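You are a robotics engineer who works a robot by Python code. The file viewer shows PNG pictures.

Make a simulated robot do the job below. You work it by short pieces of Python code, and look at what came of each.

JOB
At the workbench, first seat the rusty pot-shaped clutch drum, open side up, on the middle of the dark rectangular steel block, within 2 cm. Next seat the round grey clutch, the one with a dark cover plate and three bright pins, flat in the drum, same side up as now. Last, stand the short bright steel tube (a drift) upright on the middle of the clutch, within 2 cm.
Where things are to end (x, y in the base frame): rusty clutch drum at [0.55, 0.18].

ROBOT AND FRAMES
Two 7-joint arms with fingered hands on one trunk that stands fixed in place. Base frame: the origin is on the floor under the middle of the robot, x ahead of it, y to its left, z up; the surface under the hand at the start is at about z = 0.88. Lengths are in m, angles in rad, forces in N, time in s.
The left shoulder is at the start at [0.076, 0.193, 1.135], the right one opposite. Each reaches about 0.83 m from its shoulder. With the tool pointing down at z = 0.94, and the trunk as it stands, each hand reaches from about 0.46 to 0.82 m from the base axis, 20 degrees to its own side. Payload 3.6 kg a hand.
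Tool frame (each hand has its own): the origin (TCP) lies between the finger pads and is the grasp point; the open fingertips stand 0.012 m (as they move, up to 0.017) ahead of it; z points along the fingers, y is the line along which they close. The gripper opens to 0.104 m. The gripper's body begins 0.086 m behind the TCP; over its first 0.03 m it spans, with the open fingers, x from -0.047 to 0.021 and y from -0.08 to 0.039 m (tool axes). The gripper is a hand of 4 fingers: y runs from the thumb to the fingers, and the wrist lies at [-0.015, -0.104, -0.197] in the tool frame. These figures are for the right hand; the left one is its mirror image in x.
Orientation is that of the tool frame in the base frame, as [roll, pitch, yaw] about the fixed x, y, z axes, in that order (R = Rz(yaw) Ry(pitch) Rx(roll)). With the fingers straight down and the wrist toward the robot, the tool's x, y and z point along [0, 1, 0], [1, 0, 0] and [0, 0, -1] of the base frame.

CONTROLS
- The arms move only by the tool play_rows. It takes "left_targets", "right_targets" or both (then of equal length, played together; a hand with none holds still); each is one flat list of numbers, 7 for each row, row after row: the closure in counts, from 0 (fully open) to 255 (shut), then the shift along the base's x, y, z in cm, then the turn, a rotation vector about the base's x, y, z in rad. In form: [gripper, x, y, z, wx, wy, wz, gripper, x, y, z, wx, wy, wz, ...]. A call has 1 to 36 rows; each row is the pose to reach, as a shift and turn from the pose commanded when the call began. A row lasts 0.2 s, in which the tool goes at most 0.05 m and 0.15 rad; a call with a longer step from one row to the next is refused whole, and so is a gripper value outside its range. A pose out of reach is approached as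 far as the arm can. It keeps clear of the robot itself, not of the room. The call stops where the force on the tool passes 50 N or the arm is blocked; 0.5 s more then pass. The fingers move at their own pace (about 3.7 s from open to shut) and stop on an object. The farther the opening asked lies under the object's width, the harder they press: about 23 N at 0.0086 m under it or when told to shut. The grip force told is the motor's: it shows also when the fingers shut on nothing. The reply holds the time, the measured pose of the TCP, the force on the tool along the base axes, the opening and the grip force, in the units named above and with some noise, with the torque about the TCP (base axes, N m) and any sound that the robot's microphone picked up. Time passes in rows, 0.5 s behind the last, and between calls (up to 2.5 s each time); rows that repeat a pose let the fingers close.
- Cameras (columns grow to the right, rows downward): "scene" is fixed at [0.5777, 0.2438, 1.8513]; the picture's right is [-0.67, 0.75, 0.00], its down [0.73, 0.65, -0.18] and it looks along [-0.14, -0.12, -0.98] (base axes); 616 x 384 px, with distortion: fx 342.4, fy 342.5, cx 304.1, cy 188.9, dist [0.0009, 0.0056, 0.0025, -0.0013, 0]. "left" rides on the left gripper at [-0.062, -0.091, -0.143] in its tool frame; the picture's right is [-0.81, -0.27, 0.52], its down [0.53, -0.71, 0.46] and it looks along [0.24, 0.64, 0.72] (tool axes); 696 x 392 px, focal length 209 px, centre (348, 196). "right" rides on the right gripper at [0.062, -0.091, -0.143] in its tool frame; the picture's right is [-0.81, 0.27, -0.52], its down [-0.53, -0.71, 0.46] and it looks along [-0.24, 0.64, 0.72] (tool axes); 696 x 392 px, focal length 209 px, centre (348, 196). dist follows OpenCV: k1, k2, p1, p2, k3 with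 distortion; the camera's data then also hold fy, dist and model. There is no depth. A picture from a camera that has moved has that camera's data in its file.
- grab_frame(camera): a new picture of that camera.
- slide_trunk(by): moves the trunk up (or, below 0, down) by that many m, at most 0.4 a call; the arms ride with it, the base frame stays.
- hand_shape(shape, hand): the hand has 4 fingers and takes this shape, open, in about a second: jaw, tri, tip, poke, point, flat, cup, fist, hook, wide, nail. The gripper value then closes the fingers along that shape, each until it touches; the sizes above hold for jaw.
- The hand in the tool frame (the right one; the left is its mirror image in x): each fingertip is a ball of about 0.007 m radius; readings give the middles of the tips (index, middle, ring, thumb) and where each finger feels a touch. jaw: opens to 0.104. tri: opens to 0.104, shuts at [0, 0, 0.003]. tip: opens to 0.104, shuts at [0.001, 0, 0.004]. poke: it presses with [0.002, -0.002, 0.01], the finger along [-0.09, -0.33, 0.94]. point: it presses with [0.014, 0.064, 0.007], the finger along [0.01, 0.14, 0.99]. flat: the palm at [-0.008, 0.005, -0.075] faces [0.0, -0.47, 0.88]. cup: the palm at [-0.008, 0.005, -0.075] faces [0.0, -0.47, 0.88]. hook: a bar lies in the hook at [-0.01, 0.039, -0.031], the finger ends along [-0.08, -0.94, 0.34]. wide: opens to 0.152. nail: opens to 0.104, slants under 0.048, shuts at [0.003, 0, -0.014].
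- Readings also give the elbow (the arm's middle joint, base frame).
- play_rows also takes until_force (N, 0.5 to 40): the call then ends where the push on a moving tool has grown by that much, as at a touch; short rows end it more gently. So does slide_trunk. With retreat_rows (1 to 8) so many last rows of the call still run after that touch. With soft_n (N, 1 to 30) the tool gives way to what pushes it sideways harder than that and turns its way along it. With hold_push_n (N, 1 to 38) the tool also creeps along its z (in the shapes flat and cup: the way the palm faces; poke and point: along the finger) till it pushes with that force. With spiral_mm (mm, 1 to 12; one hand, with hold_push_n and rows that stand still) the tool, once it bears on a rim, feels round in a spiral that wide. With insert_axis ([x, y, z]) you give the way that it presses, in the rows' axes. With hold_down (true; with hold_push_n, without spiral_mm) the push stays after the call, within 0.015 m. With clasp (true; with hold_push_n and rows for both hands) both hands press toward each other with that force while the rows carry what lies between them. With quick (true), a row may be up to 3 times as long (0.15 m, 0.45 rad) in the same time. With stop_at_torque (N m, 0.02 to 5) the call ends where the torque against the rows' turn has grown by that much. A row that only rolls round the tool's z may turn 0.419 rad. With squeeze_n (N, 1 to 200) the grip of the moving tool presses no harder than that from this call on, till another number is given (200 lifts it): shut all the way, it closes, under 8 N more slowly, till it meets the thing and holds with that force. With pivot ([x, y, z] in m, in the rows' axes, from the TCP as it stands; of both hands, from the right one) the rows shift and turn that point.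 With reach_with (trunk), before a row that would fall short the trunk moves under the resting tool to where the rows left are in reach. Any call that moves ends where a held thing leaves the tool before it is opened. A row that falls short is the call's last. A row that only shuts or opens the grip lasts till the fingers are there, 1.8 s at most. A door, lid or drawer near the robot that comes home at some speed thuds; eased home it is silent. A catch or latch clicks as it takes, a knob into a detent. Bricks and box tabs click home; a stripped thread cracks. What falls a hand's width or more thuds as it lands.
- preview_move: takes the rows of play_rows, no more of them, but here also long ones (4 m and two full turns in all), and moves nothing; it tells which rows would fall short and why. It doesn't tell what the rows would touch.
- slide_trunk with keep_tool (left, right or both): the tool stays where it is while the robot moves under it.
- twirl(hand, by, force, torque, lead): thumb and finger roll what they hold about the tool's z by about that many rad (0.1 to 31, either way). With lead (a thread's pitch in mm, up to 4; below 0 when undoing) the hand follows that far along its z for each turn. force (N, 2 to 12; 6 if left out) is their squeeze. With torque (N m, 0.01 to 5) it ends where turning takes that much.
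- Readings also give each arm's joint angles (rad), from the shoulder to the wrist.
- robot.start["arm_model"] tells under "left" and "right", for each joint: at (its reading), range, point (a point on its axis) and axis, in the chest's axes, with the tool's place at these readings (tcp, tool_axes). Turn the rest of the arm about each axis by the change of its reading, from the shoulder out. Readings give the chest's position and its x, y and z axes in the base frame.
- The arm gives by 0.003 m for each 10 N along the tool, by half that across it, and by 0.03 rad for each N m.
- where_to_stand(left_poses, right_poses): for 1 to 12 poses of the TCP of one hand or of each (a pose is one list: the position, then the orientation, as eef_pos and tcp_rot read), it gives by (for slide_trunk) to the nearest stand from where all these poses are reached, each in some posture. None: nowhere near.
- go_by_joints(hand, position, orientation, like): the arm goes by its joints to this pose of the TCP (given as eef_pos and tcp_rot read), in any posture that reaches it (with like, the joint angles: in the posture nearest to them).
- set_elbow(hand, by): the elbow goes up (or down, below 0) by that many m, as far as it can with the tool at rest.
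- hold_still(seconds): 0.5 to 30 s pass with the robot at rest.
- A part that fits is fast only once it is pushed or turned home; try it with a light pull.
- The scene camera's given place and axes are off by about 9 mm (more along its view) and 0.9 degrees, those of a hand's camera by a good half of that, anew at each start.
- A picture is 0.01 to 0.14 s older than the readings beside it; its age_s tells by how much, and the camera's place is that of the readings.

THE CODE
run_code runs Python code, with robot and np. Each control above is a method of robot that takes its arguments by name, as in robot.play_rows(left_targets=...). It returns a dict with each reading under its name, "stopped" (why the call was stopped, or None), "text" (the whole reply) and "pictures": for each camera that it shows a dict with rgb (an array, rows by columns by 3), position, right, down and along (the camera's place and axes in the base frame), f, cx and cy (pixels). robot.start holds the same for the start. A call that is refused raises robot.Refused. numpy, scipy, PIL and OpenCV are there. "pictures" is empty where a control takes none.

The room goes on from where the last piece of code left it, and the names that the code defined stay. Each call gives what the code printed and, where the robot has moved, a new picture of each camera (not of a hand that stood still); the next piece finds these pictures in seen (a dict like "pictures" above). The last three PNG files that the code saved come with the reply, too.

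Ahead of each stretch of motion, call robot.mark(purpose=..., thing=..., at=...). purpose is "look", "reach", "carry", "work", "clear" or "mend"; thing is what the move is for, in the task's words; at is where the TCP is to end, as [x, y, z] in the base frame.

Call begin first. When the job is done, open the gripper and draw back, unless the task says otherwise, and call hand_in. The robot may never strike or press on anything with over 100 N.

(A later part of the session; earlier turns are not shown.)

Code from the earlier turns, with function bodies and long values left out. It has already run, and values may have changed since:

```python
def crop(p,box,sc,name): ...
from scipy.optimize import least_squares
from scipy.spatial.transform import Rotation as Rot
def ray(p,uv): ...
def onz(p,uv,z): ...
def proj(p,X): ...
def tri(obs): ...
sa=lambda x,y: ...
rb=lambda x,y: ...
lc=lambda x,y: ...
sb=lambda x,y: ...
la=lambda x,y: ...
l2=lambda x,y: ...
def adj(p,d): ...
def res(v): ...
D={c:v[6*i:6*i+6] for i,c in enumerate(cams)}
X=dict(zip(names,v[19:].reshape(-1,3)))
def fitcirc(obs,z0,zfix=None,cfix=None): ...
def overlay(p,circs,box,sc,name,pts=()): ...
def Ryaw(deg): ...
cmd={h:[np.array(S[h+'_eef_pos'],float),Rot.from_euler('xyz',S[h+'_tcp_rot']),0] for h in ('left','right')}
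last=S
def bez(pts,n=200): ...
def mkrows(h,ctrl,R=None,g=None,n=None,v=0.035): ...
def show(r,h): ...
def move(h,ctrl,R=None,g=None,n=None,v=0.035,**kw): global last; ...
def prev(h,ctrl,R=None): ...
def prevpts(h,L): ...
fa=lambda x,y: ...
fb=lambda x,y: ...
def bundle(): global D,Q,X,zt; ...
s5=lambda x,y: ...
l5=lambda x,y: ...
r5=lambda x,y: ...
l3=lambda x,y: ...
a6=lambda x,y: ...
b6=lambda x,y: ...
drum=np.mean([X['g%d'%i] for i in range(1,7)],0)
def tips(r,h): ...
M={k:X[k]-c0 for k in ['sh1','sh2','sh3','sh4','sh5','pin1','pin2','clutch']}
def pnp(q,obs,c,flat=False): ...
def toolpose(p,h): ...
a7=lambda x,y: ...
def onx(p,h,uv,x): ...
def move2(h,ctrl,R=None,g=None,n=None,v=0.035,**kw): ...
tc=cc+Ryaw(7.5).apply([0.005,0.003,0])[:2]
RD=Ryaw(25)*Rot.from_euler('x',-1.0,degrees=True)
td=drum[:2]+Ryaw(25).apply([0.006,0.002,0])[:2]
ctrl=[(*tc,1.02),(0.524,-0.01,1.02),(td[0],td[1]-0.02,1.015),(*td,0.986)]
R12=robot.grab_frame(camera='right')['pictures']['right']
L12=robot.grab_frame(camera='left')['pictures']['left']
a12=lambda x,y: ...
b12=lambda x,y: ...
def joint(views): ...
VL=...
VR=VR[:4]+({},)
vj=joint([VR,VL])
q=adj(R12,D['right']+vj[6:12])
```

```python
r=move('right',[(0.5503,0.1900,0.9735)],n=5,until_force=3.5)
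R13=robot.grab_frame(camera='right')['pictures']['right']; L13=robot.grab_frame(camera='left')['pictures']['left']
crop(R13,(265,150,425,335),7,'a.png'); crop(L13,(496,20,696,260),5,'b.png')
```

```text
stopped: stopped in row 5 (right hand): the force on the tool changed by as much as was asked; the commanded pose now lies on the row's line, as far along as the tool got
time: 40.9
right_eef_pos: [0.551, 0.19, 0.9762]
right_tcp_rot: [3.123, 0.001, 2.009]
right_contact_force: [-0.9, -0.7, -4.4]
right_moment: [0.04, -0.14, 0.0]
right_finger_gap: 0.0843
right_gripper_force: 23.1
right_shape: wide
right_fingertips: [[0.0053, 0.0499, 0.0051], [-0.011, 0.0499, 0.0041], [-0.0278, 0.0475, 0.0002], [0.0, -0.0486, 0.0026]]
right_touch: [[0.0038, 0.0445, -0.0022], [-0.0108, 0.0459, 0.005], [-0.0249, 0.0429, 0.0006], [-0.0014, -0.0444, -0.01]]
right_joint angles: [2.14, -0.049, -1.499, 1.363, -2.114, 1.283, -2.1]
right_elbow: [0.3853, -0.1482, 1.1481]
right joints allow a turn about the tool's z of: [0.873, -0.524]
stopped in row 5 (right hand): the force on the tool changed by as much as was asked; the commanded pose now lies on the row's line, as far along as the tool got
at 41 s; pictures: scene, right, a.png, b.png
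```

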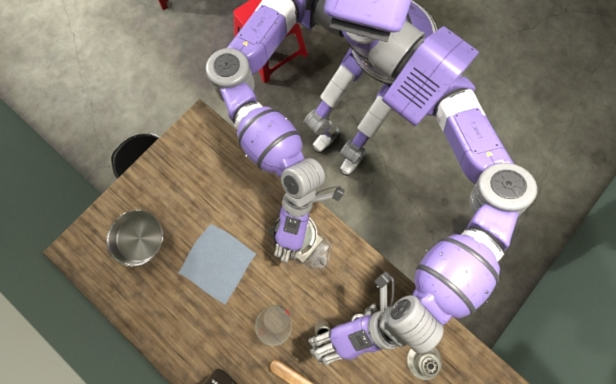

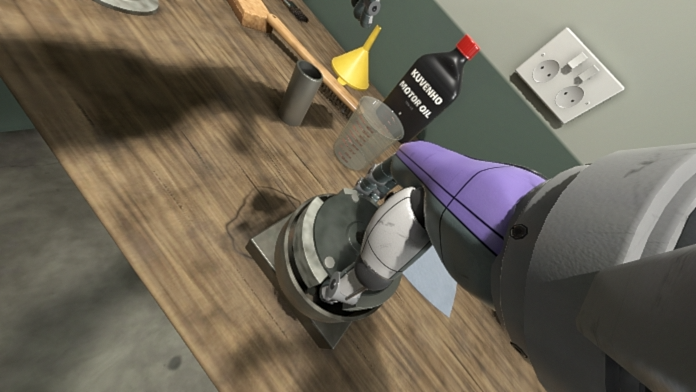

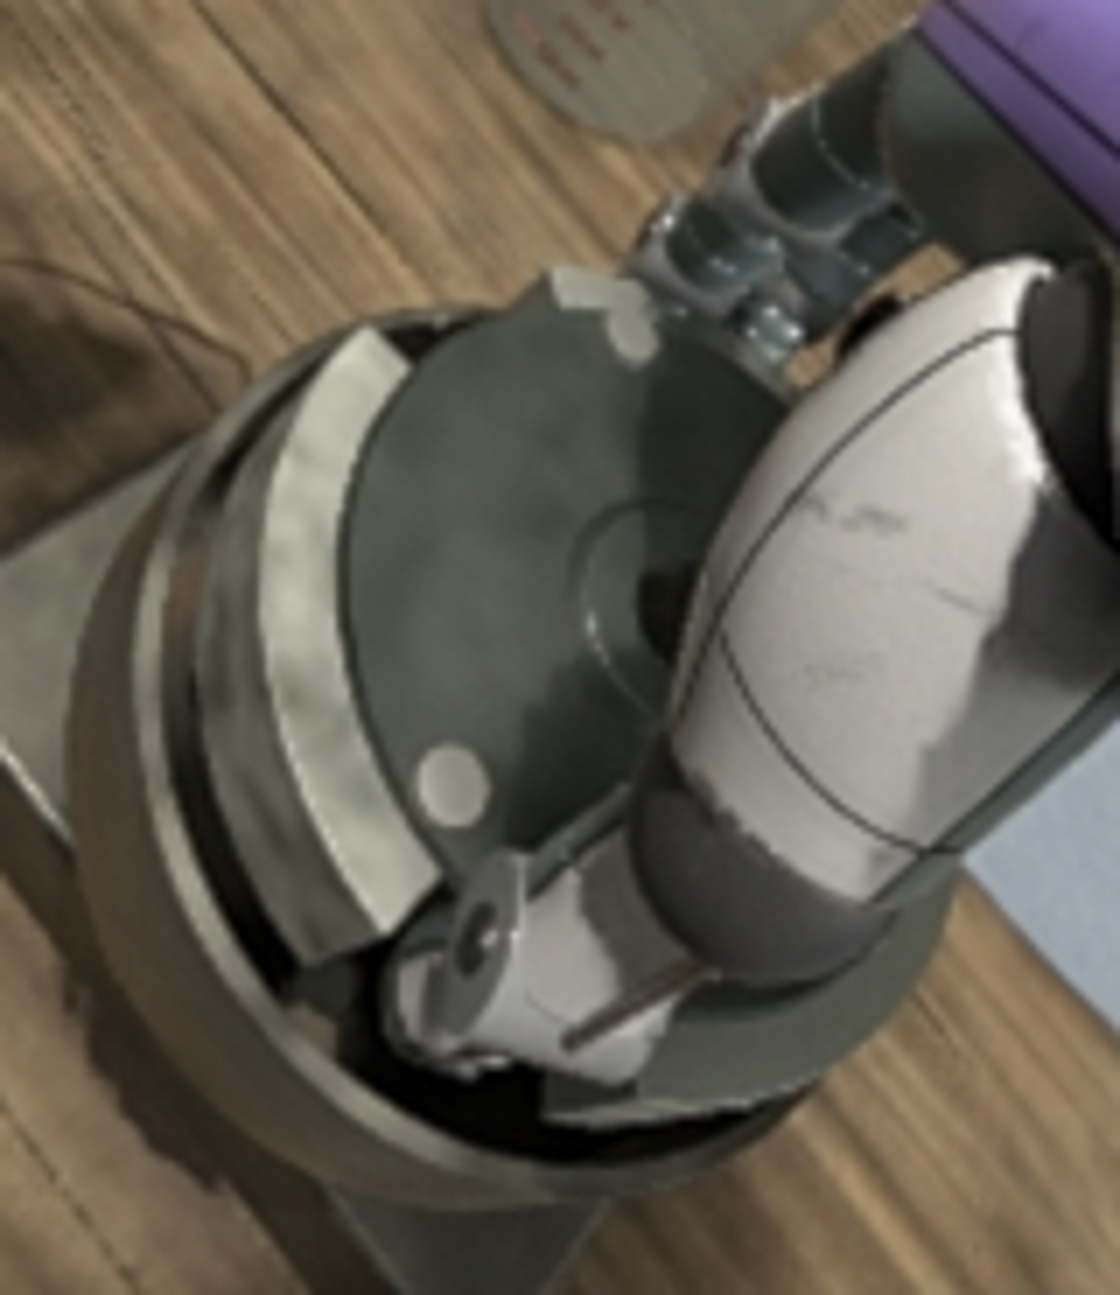

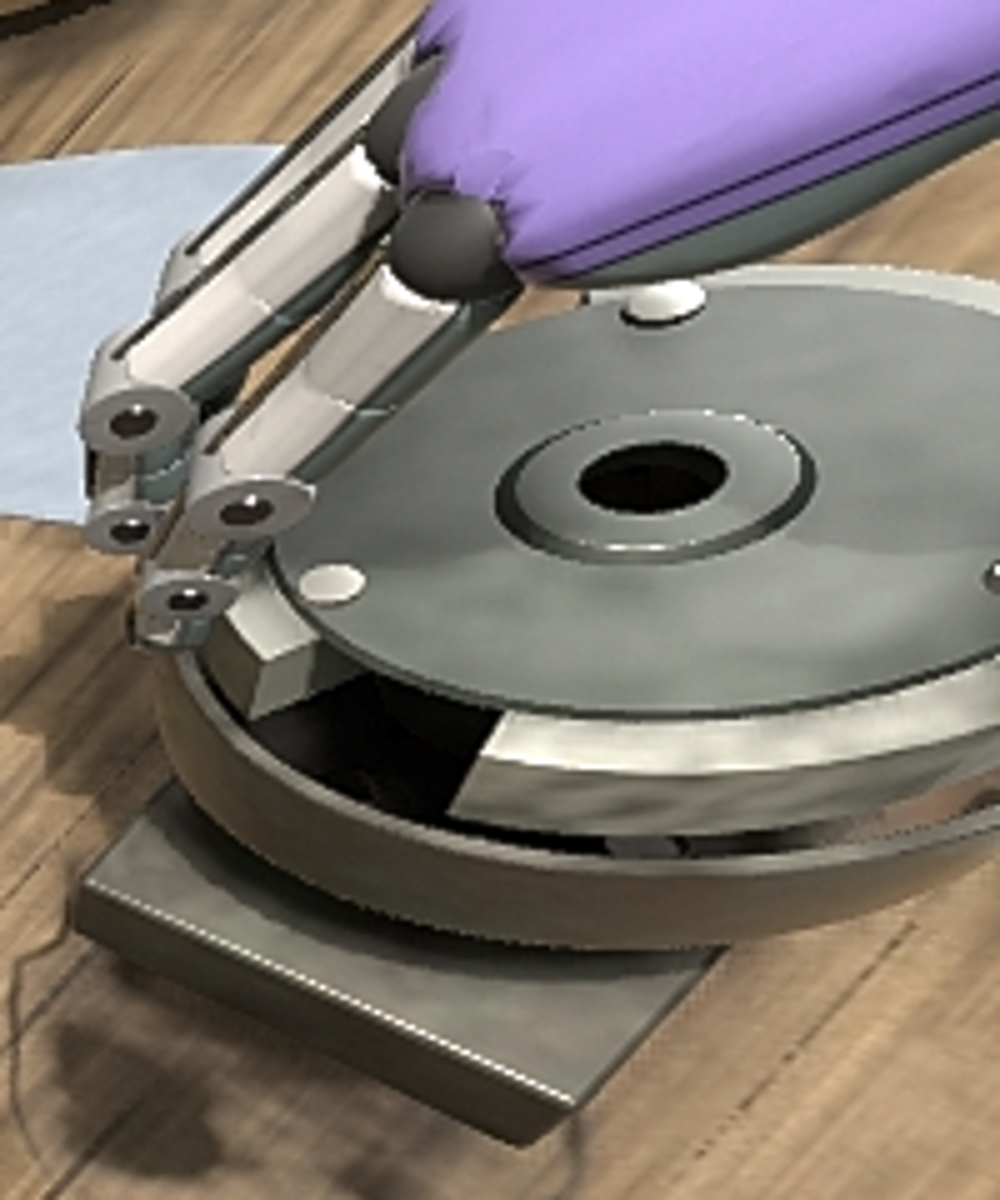

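```python
VR13=(R13,'right',{k:a12(*a) for k,a in dict(sh1=(548,267),sh2=(365,326),sh4=(383,934),sh4b=(309,965),pin2=(451,785),pin1=(630,336),sh5b=(545,1116)).items()},
 [(a12(*a),0.0542) for a in [(270,380),(205,470),(168,570),(162,700),(190,840),(270,985),(380,1095),(480,1148),(570,1163),(680,1150),(440,328)]],dict(B=(247.0,242.5)))
VR13=VR13[:4]+({},)
VL13=(L13,'left',{k:b12(*a) for k,a in dict(sh1=(262,659),sh1b=(249,722),sh2=(481,755),sh2b=(445,817),pin1=(332,583),pin3=(664,299),clutch=(653,477)).items()},VL[3],VL[4])
def joint2(views):
    def r(v):
        Rm=Rot.from_rotvec(v[3:6]); e=[v[6]/0.0015,v[7]/0.0015,v[8]/0.002,v[9]/0.0006]
        for i,(p,h,o,rim,fx) in enumerate(views):
            E=v[10+6*i:16+6*i]; q=adj(p,D[h]+E)
            e+=list(E[:3]/0.0015)+list(E[3:]/0.003)
            for k,uv in o.items(): e+=list((proj(q,v[:3]+Rm.apply(M[k]))[0]-uv)/0.5)
            for k,uv in fx.items(): e+=list((proj(q,X[k])[0]-uv)/1.0)
            for uv,rad in rim: e.append((np.linalg.norm(onz(q,uv,0.9613+v[8])[:2]-drum[:2]-v[6:8])-rad-v[9])/0.0004)
        return np.array(e)
    s=least_squares(r,np.r_[0.55,0.18,0.99,np.zeros(7+6*len(views))],x_scale=0.01); v=s.x
    up=Rot.from_rotvec(v[3:6]).apply([0,0,1]); b=v[:3]-0.023*up
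    print('bottom rel. rim centre',(b-np.r_[drum[:2],0.9613]-v[6:9]).round(4),'up',up.round(3),'drum corr',v[6:10].round(4),v[10:].round(4),np.abs(s.fun).max().round(1))
    return v
for V in ([VR13,VL13],[VR,VL],[VR13],[VL13]): v=joint2(V)
v=joint2([VR13,VL13])
q=adj(R13,D['right']+v[10:16]); dc=np.r_[drum[:2],0.9613]+v[6:9]
overlay(q,[(*dc,0.0542+v[9])],(265,150,425,335),7,'a.png')
crop(L13,(510,120,620,205),12,'b.png')
```

```text
bottom rel. rim centre [0.0015 0.0003 0.0007] up [ 0.023 -0.013  1.   ] drum corr [-0.0006  0.0007  0.0015 -0.0002] [-0.0007 -0.0002 -0.0015  0.0017  0.0007  0.0002  0.0009 -0.0001  0.0014
 -0.0009 -0.0006 -0.0001] 3.4
bottom rel. rim centre [ 0.0002 -0.0013  0.0072] up [ 0.023 -0.011  1.   ] drum corr [-0.0006  0.0005  0.0034  0.0009] [-0.0001  0.0005 -0.0005 -0.0008  0.0002 -0.0011  0.0009  0.      0.0012
 -0.0009 -0.0004  0.0003] 2.2
bottom rel. rim centre [0.0017 0.0002 0.0007] up [ 0.024 -0.018  1.   ] drum corr [ 0.0004  0.0001  0.0003 -0.0002] [-0.0003  0.0003 -0.0002  0.0016  0.0009  0.0007] 3.4
bottom rel. rim centre [0.001  0.0031 0.0034] up [ 0.022 -0.019  1.   ] drum corr [-0.0005 -0.0001  0.0013  0.0004] [ 0.0001  0.0002  0.0006 -0.0004 -0.0006 -0.0003] 1.7
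bottom rel. rim centre [0.0015 0.0003 0.0007] up [ 0.023 -0.013  1.   ] drum corr [-0.0006  0.0007  0.0015 -0.0002] [-0.0007 -0.0002 -0.0015  0.0017  0.0007  0.0002  0.0009 -0.0001  0.0014
 -0.0009 -0.0006 -0.0001] 3.4
at 41 s; pictures: a.png, b.png
```

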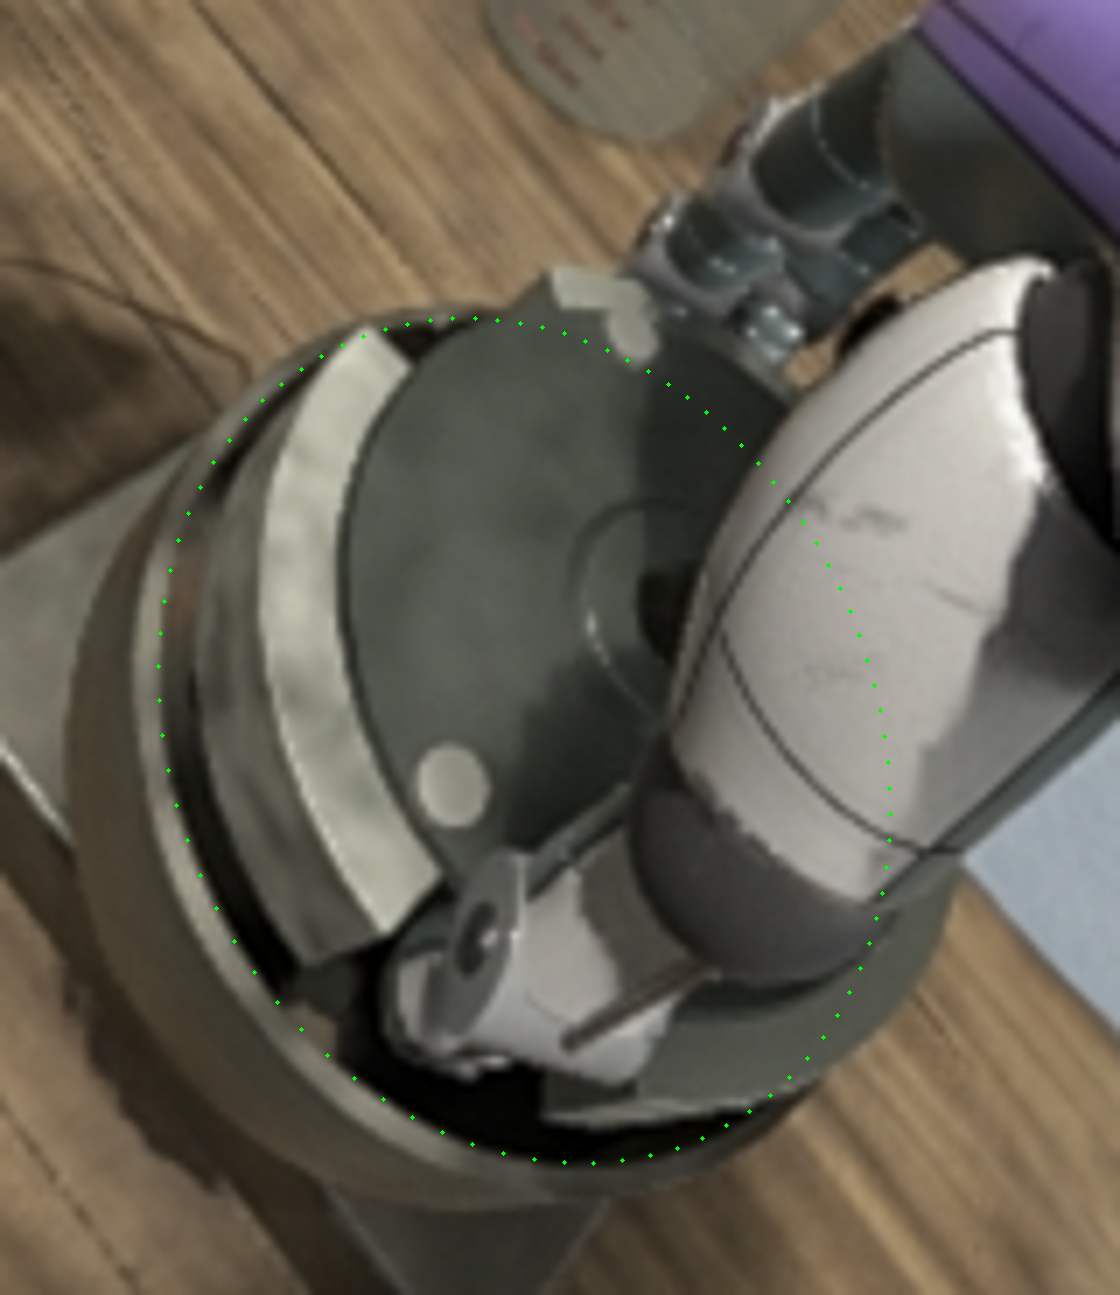

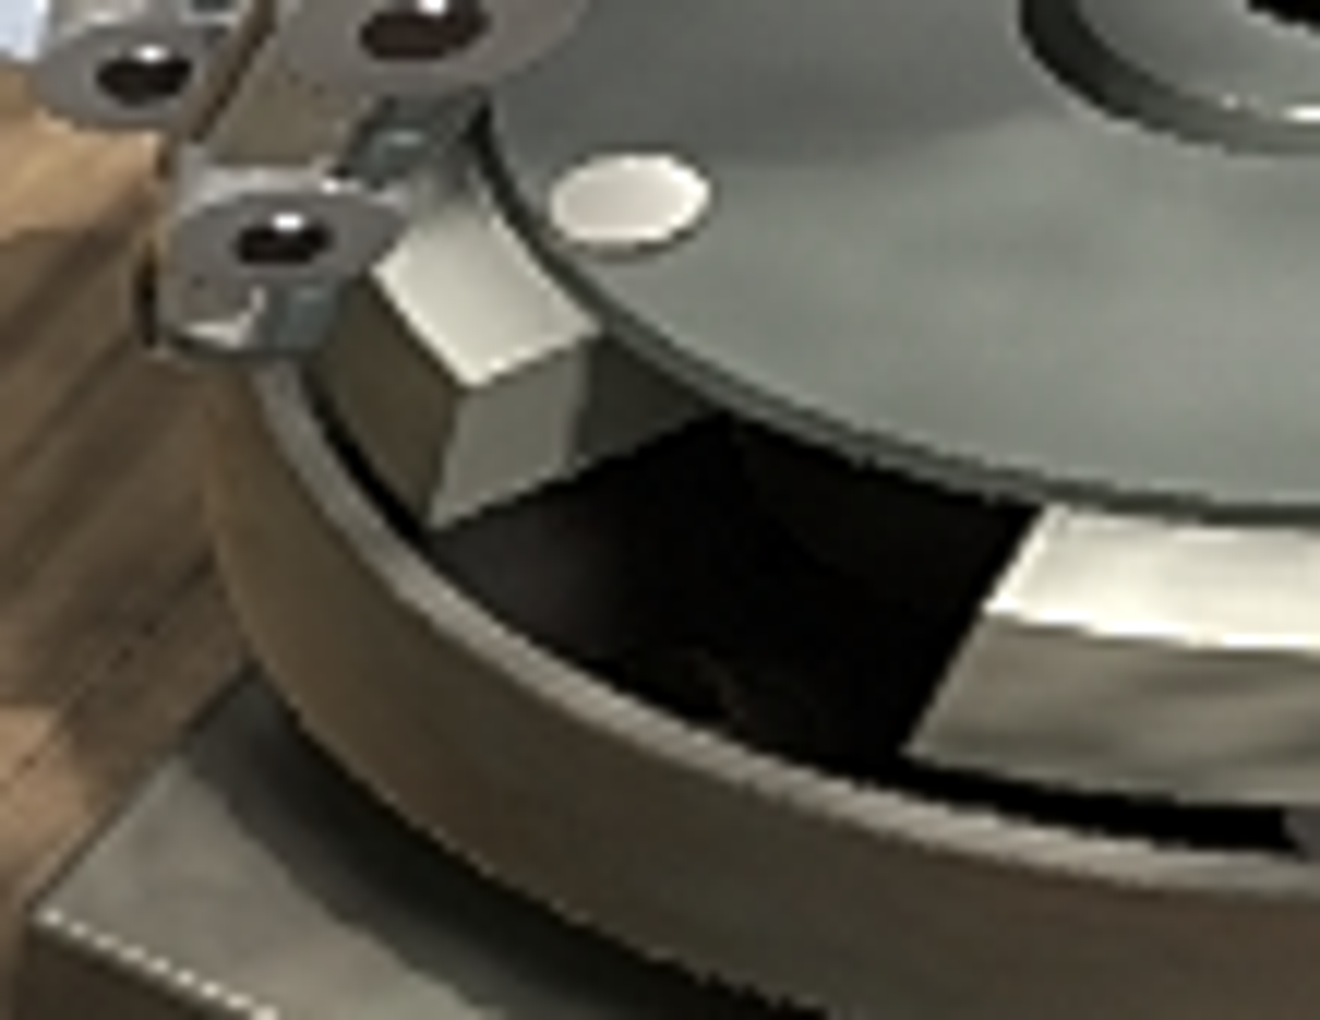

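```python
cmd['right'][0]=np.array([0.5502,0.1897,0.9755])
RD2=Rot.from_rotvec([-0.008,-0.014,0])*RD
r=move('right',[(0.5484,0.1897,0.9750)],R=RD2,n=2)
R14=robot.grab_frame(camera='right')['pictures']['right']; L14=robot.grab_frame(camera='left')['pictures']['left']
crop(R14,(265,150,425,335),7,'a.png'); crop(L14,(496,20,696,260),5,'b.png')
```

```text
stopped: None
time: 41.5
right_eef_pos: [0.5505, 0.1904, 0.9752]
right_tcp_rot: [3.112, 0.013, 2.006]
right_contact_force: [0.0, 0.4, -4.6]
right_moment: [0.11, -0.11, -0.03]
right_finger_gap: 0.0843
right_gripper_force: 23.3
right_shape: wide
right_fingertips: [[0.0053, 0.0499, 0.0051], [-0.011, 0.0499, 0.0041], [-0.0272, 0.0473, -0.0002], [0.0011, -0.0482, 0.0029]]
right_touch: [[0.0052, 0.045, -0.0023], [-0.0103, 0.0466, 0.0057], [-0.0248, 0.0425, 0.0003], [-0.0006, -0.044, -0.0096]]
right_joint angles: [2.142, -0.049, -1.506, 1.379, -2.129, 1.288, -2.086]
right_elbow: [0.3843, -0.1474, 1.1506]
right joints allow a turn about the tool's z of: [0.873, -0.524]
at 42 s; pictures: scene, a.png, b.png
```

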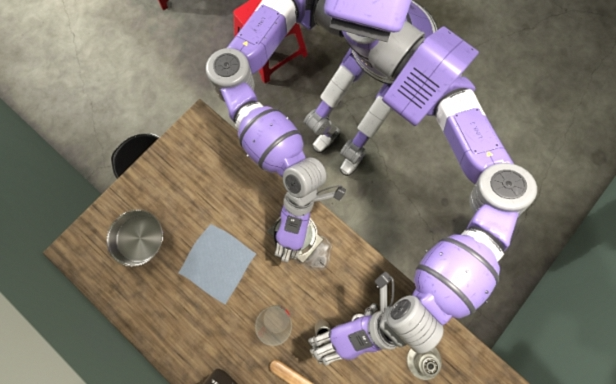

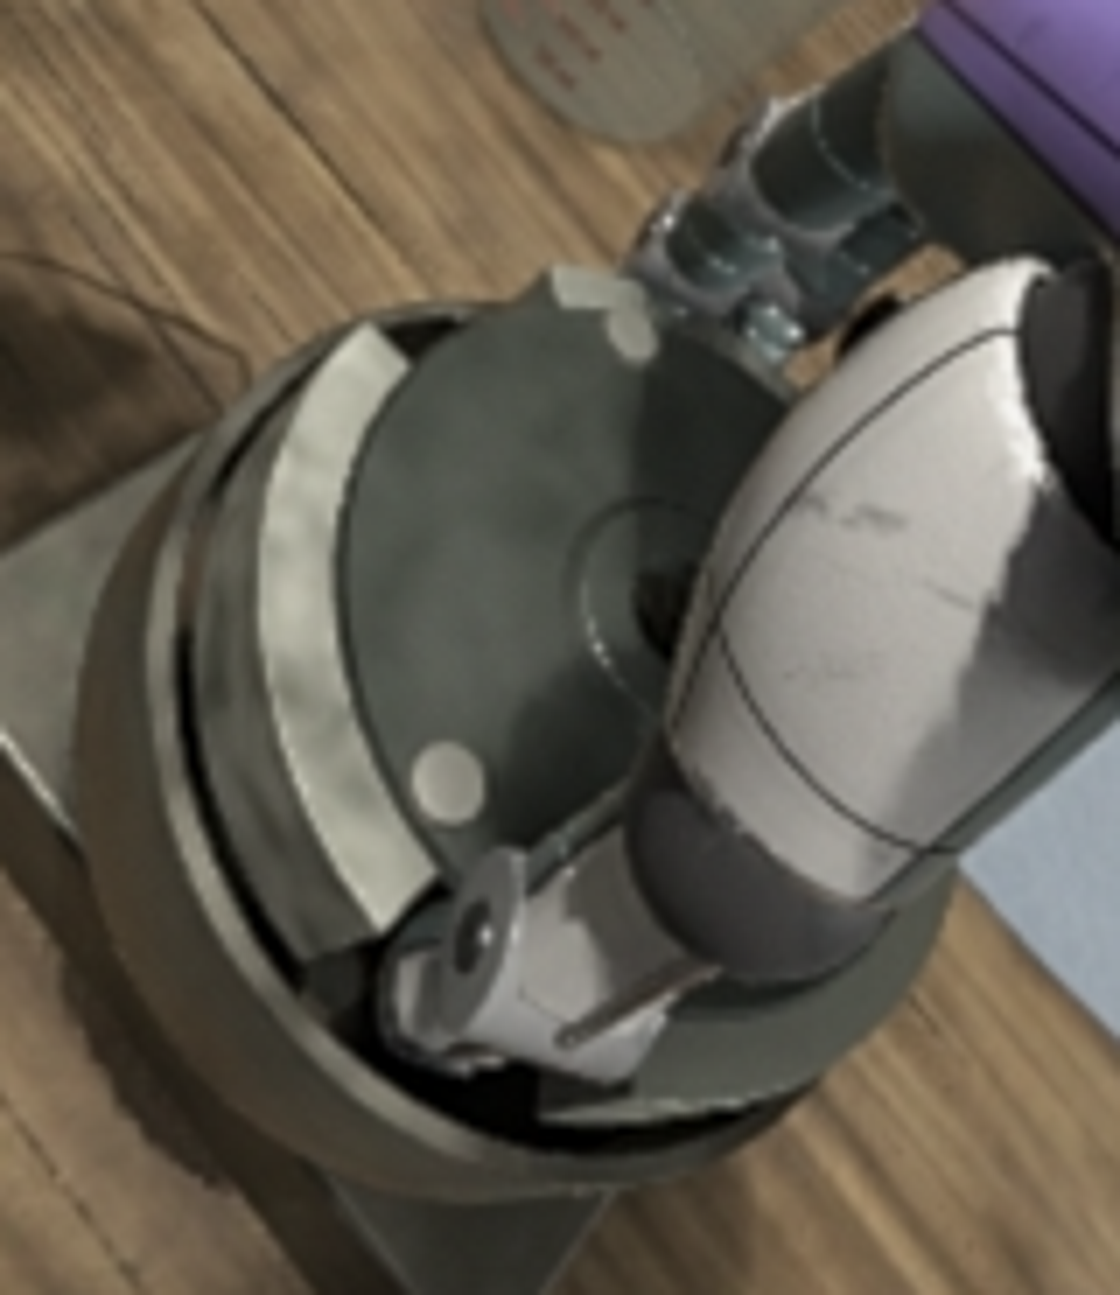

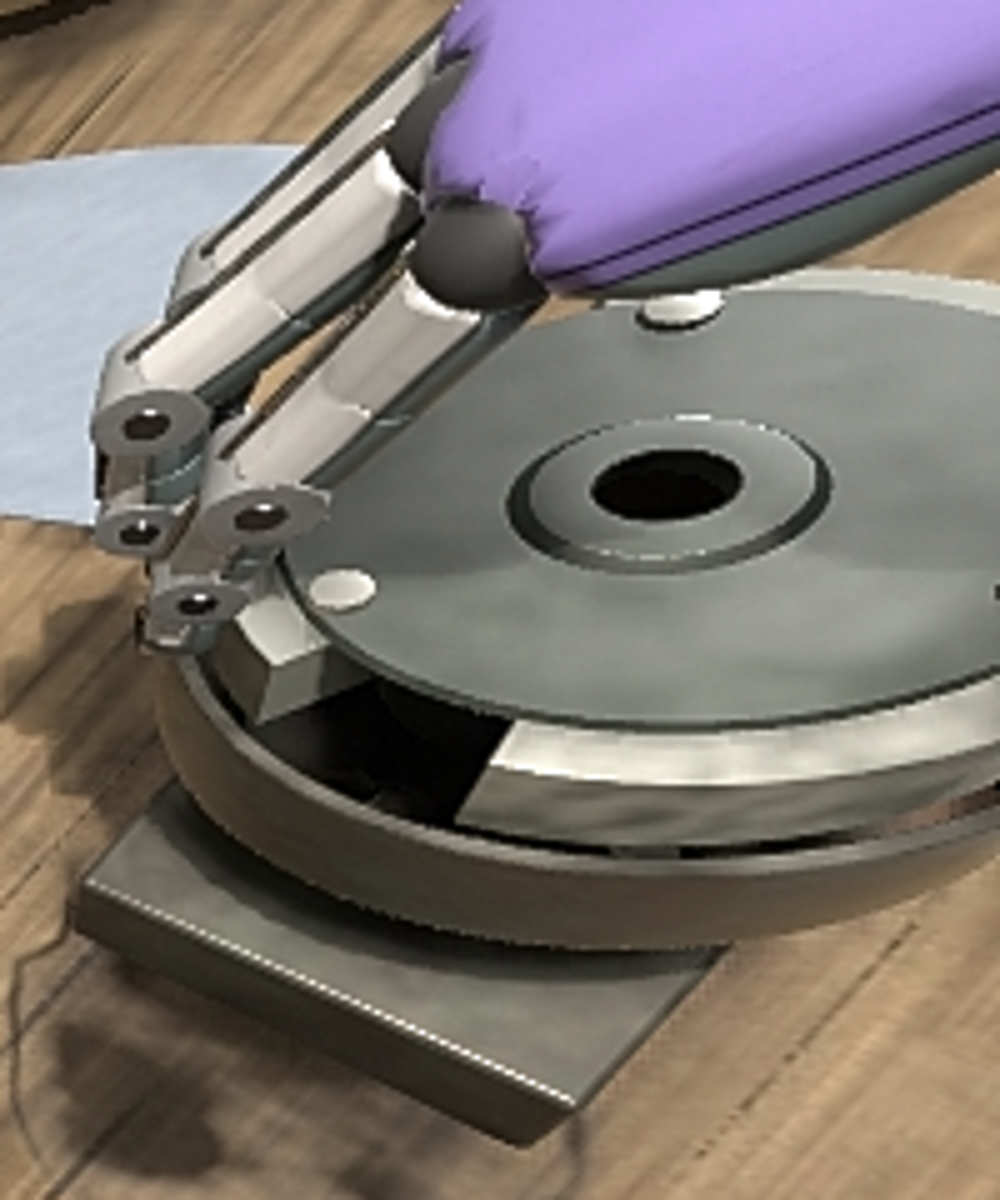

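```python
VR14=(R14,'right',{k:a12(*a) for k,a in dict(sh1=(549,265),sh2=(366,322),sh4=(379,929),sh4b=(306,959),pin2=(448,782),pin1=(630,335),sh5b=(538,1114)).items()},
 [(a12(*a),0.0542) for a in [(275,375),(215,460),(182,565),(174,690),(200,830),(275,965),(385,1085),(485,1140),(580,1157),(690,1147),(440,318)]],{})
VL14=(L14,'left',{k:b12(*a) for k,a in dict(sh1=(272,665),sh1b=(258,725),sh2=(492,765),sh2b=(454,823),pin1=(342,589),pin3=(683,305),clutch=(666,484)).items()},VL[3],VL[4])
for V in ([VR14],[VL14],[VR14,VL14]): v=joint2(V)
q=adj(R14,D['right']+v[10:16]); dc=np.r_[drum[:2],0.9613]+v[6:9]
overlay(q,[(*dc,0.0542+v[9])],(265,150,425,335),7,'a.png')
crop(L14,(505,110,605,195),12,'b.png')
S14=robot.grab_frame(camera='scene')['pictures']['scene']
overlay(adj(S14,D['scene']),[(*drum[:2],0.9613,0.0557)],(262,203,332,273),16,'c.png',list(tips(last,'right')))
```

```text
bottom rel. rim centre [ 0.0002  0.0009 -0.0005] up [ 0.012 -0.02   1.   ] drum corr [-0.0003  0.0008  0.001   0.0003] [0.0004 0.0008 0.0006 0.0009 0.0013 0.0004] 3.1
bottom rel. rim centre [-0.0007  0.0026  0.002 ] up [ 0.016 -0.013  1.   ] drum corr [-0.0005 -0.0001  0.0013  0.0004] [ 0.0002  0.0002  0.0006 -0.0004 -0.0005 -0.0004] 1.2
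bottom rel. rim centre [-0.0002  0.0009 -0.0002] up [ 0.015 -0.012  1.   ] drum corr [-0.0008  0.0005  0.0021  0.0003] [ 0.0007  0.0006 -0.0004  0.0006  0.0013 -0.0007  0.0005  0.0001  0.0009
 -0.0004 -0.0006  0.0004] 3.2
at 42 s; pictures: a.png, b.png, c.png
```

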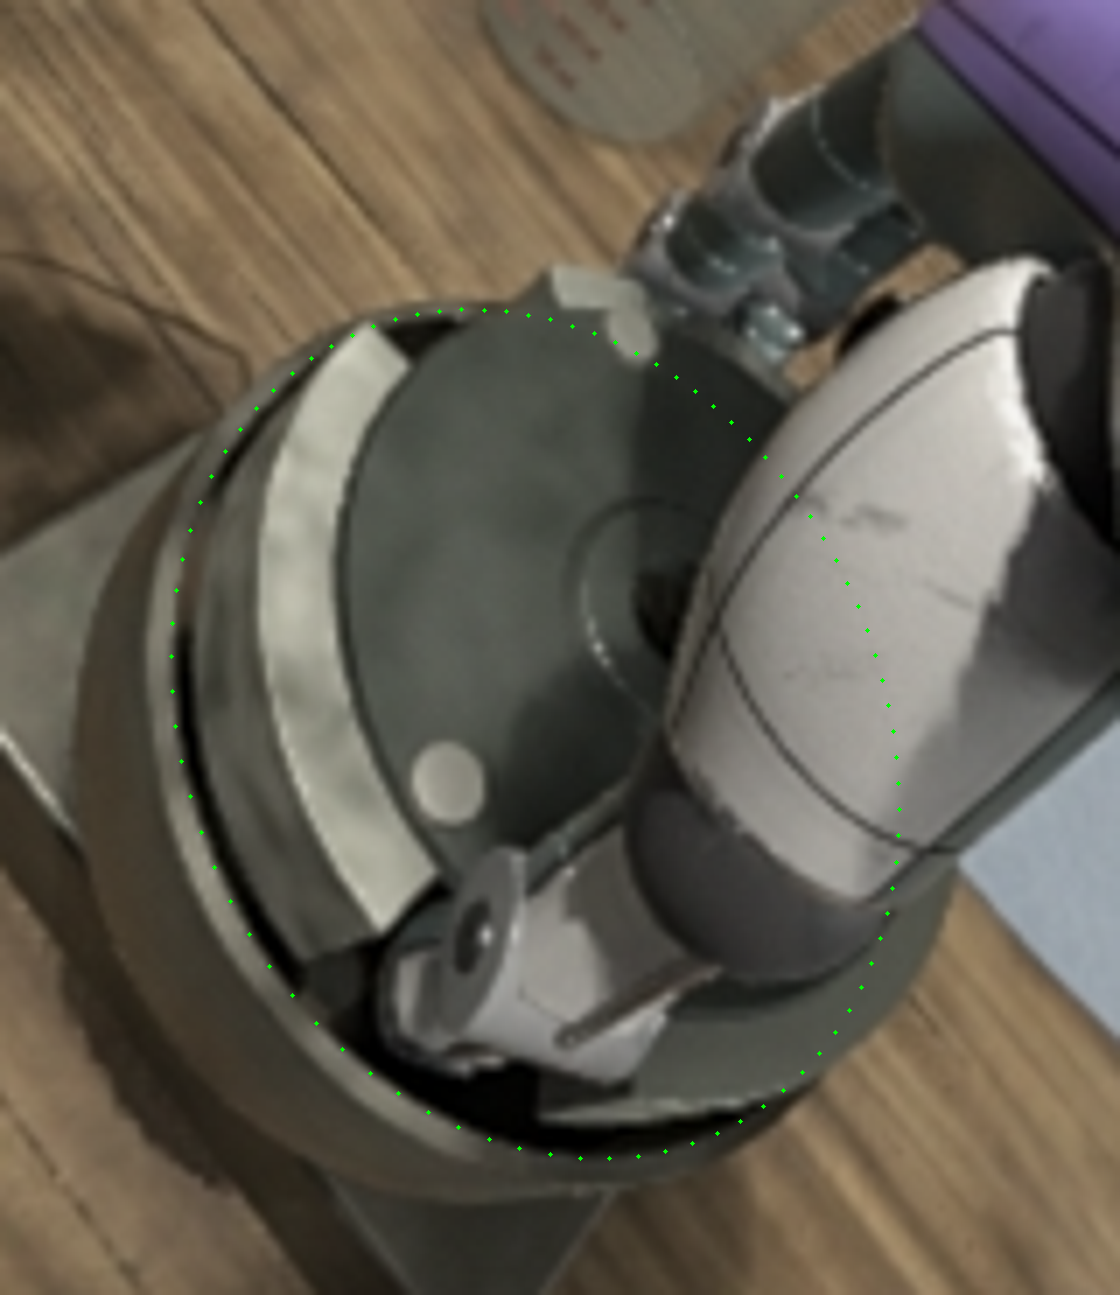

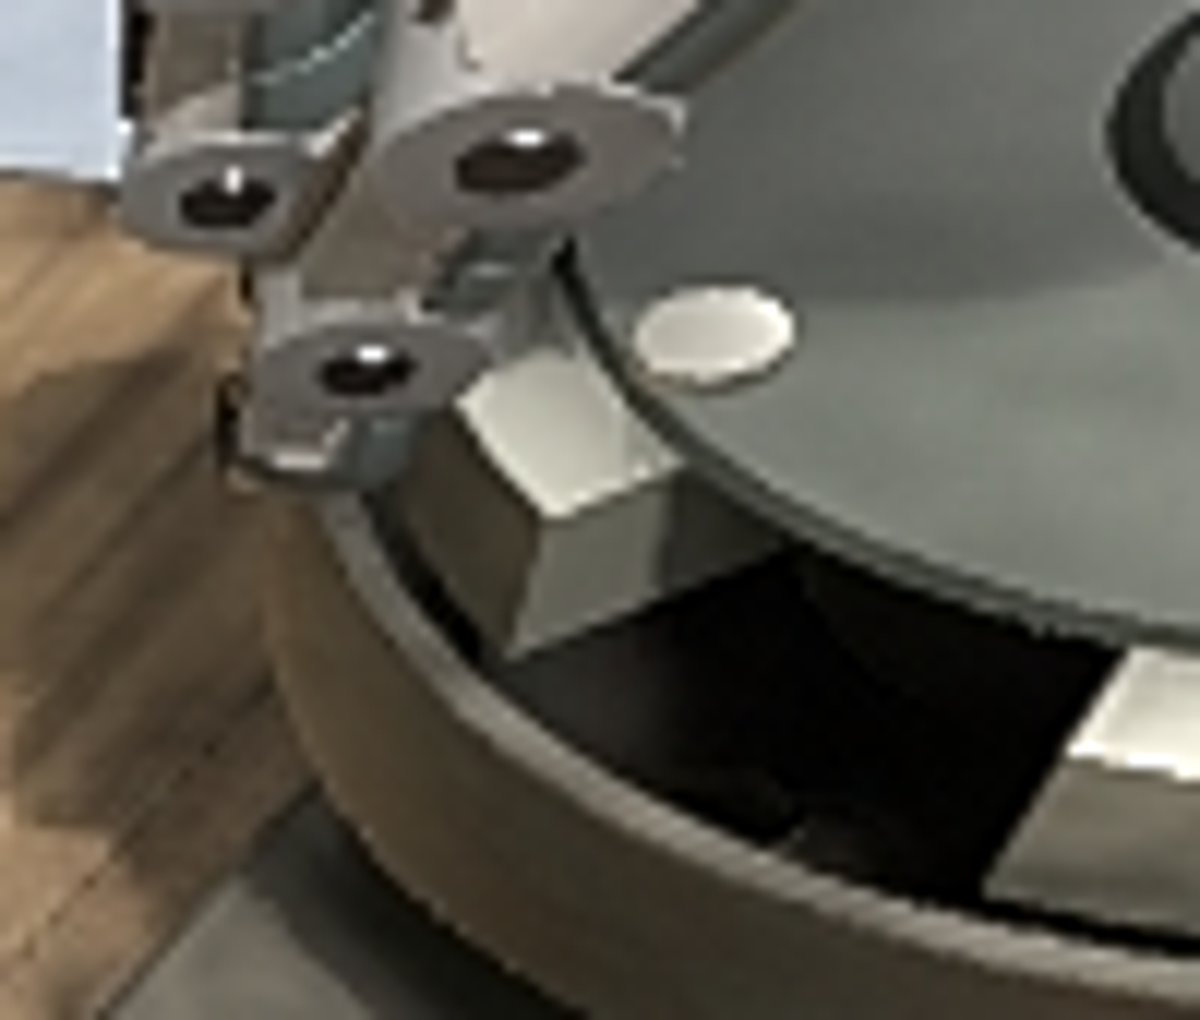

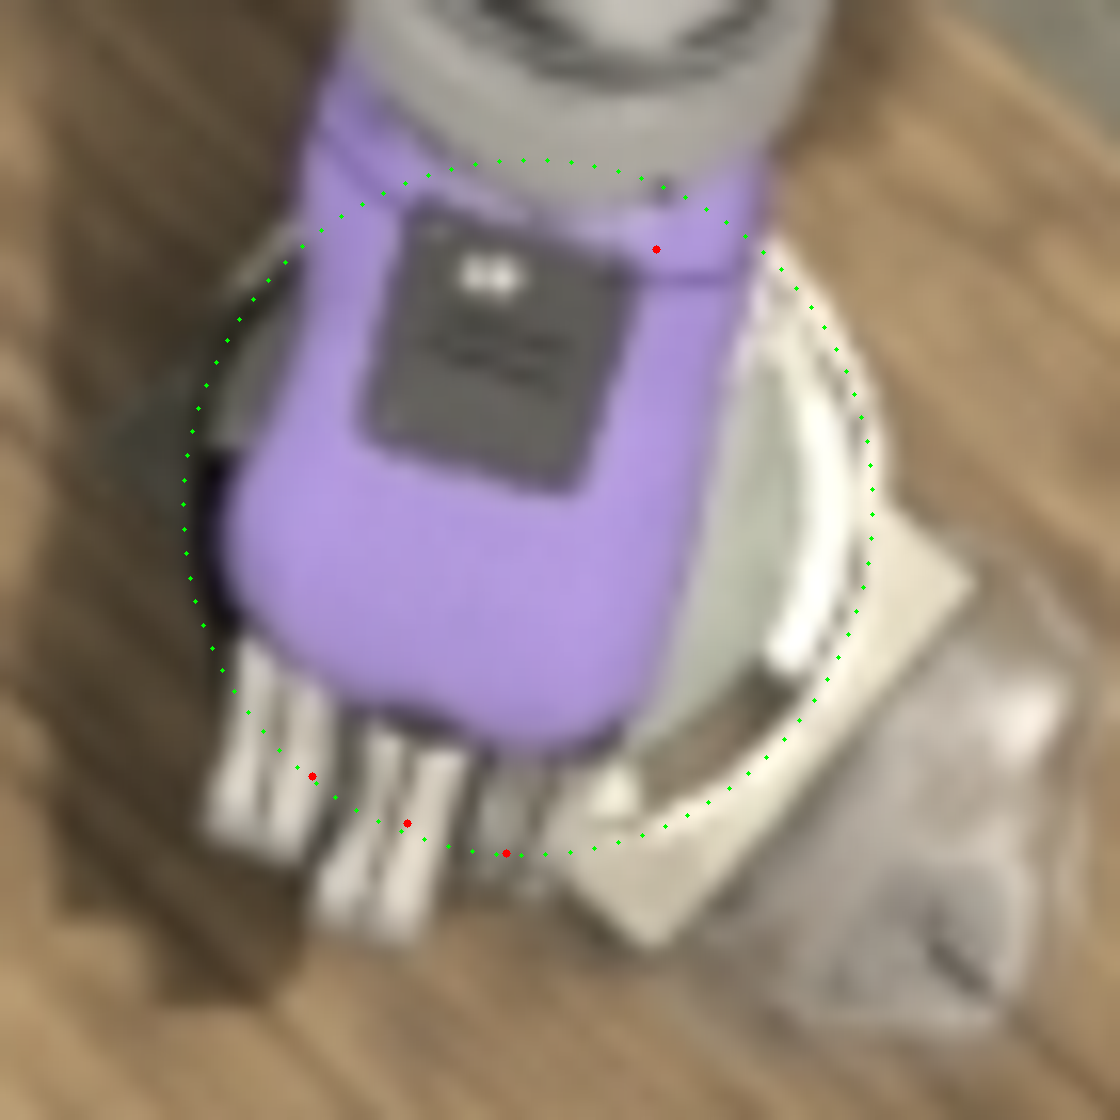

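```python
robot.mark(purpose="clear",thing="round grey clutch",at=[0.549,0.190,0.975])
r=move2('right',[cmd['right'][0]],g=90,n=1)
```

```text
stopped: None
time: 43.0
right_eef_pos: [0.5502, 0.1889, 0.9742]
right_tcp_rot: [3.114, 0.013, 2.006]
right_contact_force: [3.6, 0.3, -1.1]
right_mean force: [1.77, 0.57, -0.74]
right_moment: [0.04, -0.03, 0.02]
right_finger_gap: 0.0977
right_gripper_force: 0.0
right_shape: wide
right_fingertips: [[0.0058, 0.0543, 0.0037], [-0.0107, 0.0565, 0.0044], [-0.0283, 0.0564, -0.0007], [-0.0003, -0.0565, 0.003]]
right_touch: [-, -, -, [0.0028, -0.0638, 0.0084]]
right_joint angles: [2.142, -0.051, -1.508, 1.375, -2.128, 1.286, -2.087]
right_elbow: [0.3855, -0.1497, 1.1494]
right joints allow a turn about the tool's z of: [0.873, -0.524]
at 43 s; pictures: scene, right
```

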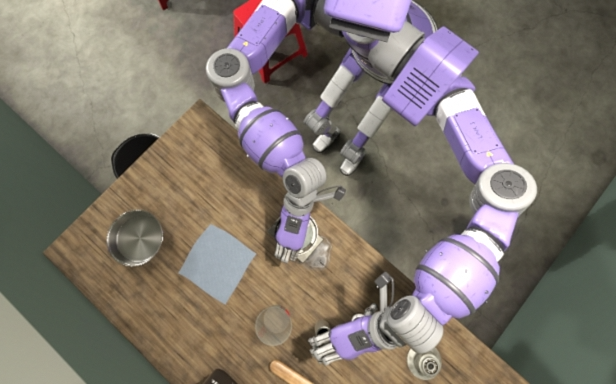

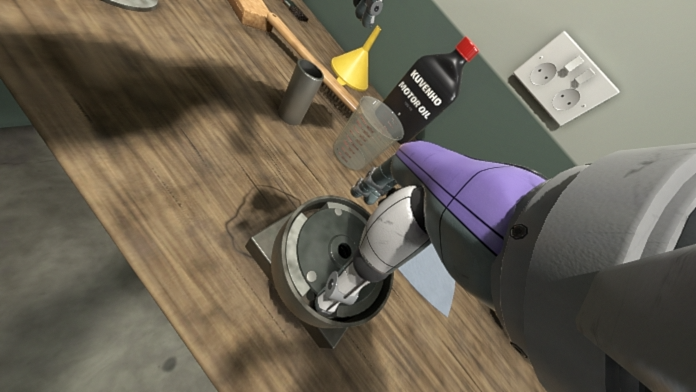

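```python
R15=robot.grab_frame(camera='right')['pictures']['right']; L15=robot.grab_frame(camera='left')['pictures']['left']
crop(R15,(265,150,425,335),7,'a.png'); crop(L15,(496,20,696,260),5,'b.png')
```

```text
at 43 s; pictures: a.png, b.png
```

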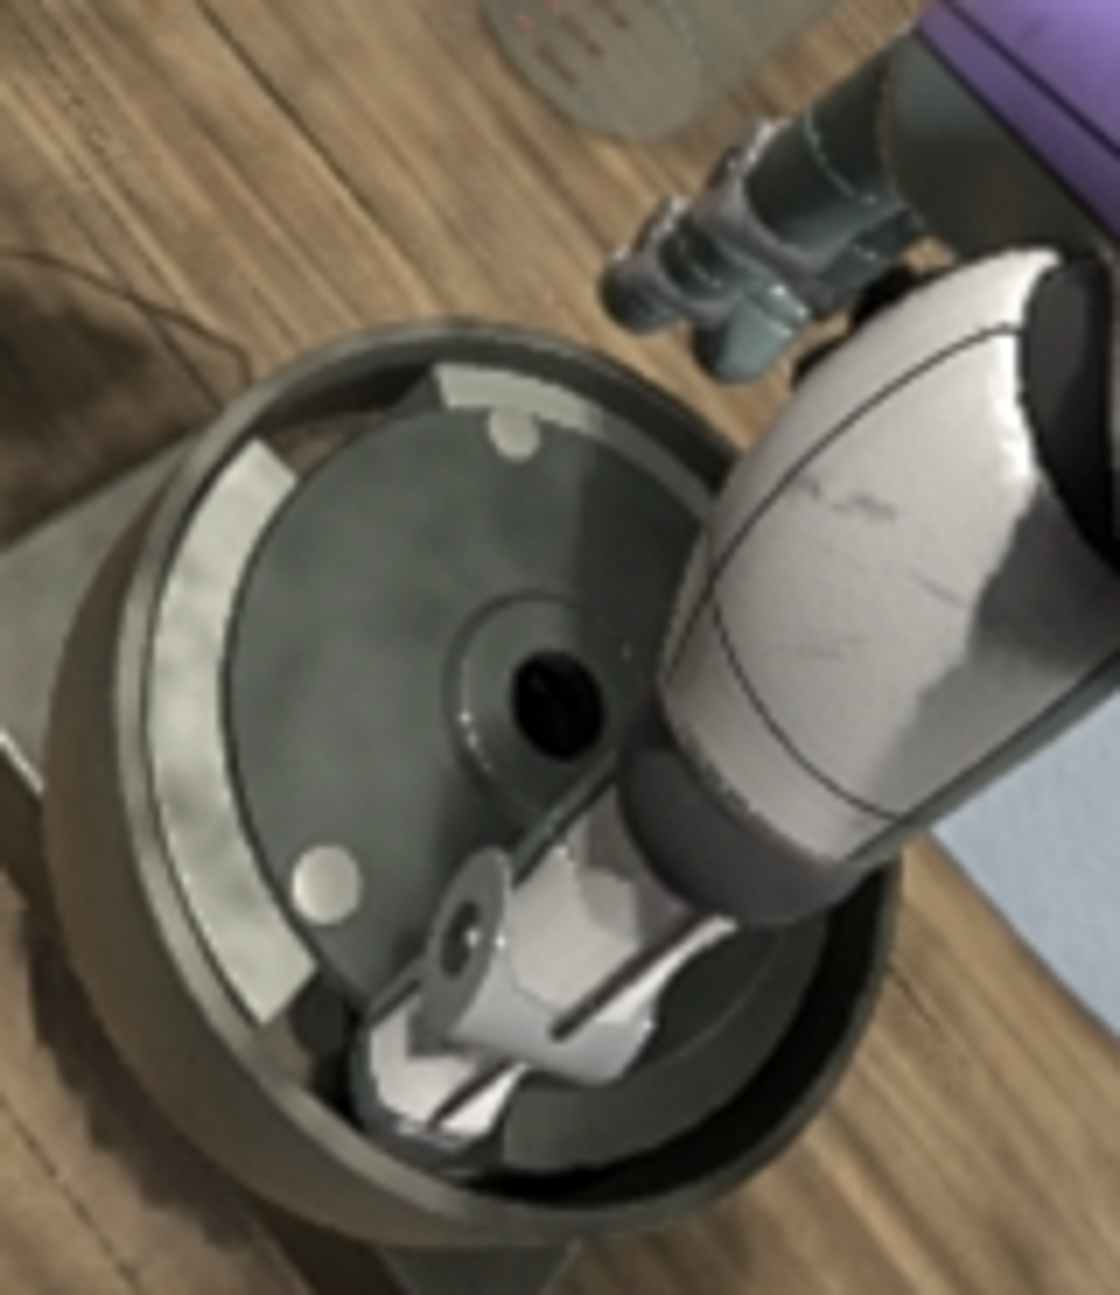

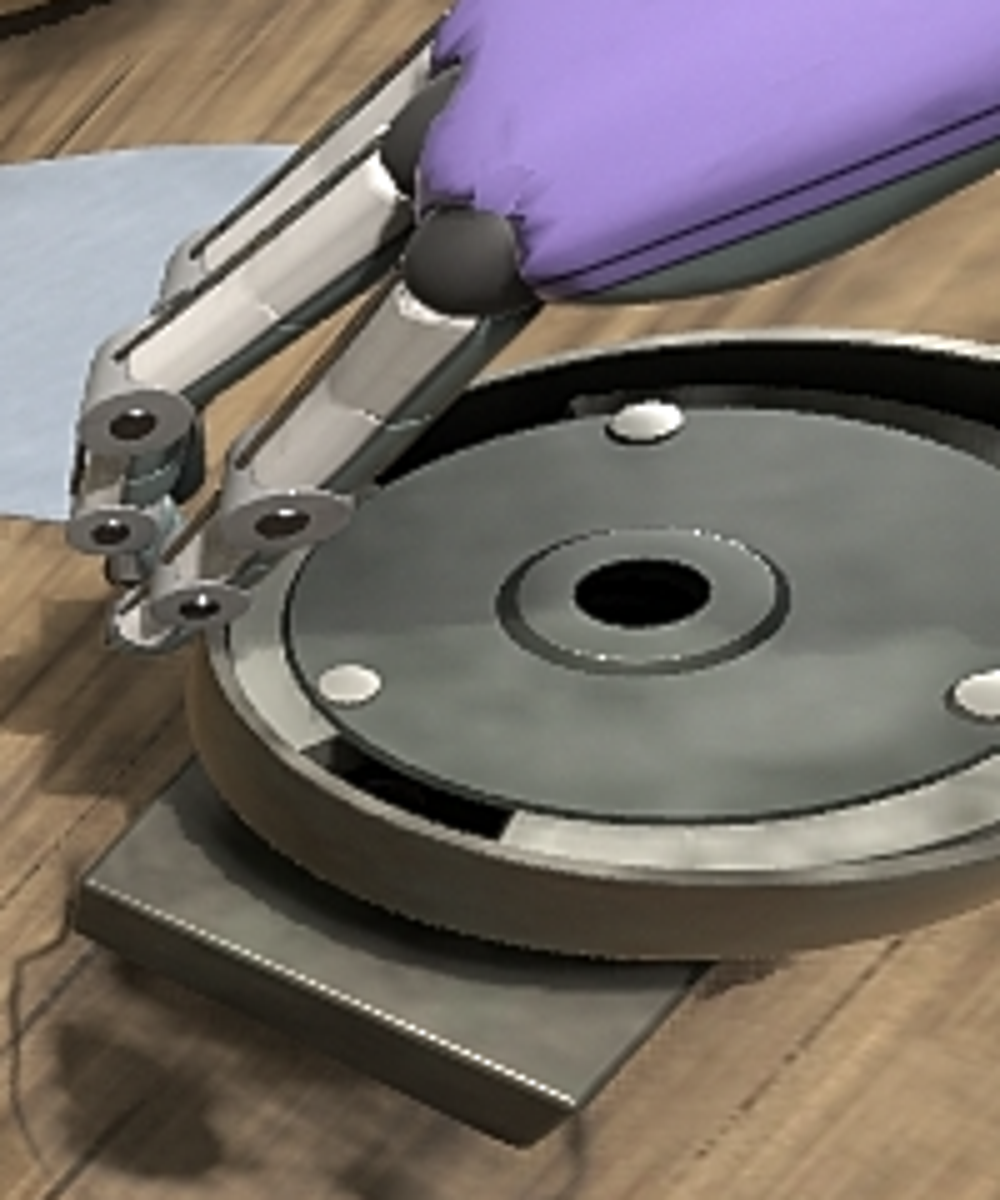

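```python
robot.mark(purpose="clear",thing="round grey clutch",at=[0.53,-0.10,1.08])
p=cmd['right'][0]
r=move('right',[p+[0.02,0.015,0.07],(0.555,0.17,1.08),(0.53,-0.10,1.08)],R=Ryaw(8),v=0.04)
S16=robot.grab_frame(camera='scene')['pictures']['scene']; L16=robot.grab_frame(camera='left')['pictures']['left']; R16=robot.grab_frame(camera='right')['pictures']['right']
crop(S16,(262,203,327,268),16,'a.png'); crop(L16,(496,20,696,260),5,'b.png'); crop(L16,(325,195,415,275),12,'c.png')
```

```text
stopped: None
time: 46.3
right_eef_pos: [0.5312, -0.0998, 1.0786]
right_tcp_rot: [-3.14, 0.001, 1.715]
right_contact_force: [-0.8, -0.2, -0.3]
right_moment: [0.03, 0.02, -0.05]
right_finger_gap: 0.0961
right_gripper_force: 0.0
right_shape: wide
right_fingertips: [[0.0058, 0.0543, 0.0037], [-0.0107, 0.0565, 0.0044], [-0.0283, 0.0564, -0.0007], [0.0003, -0.0575, 0.0017]]
right_joint angles: [2.306, 0.744, -1.344, 1.948, -1.864, 1.536, -2.096]
right_elbow: [0.3176, -0.3842, 1.1875]
right joints allow a turn about the tool's z of: [2.443, -0.698]
at 46 s; pictures: scene, right, a.png, b.png, c.png
```

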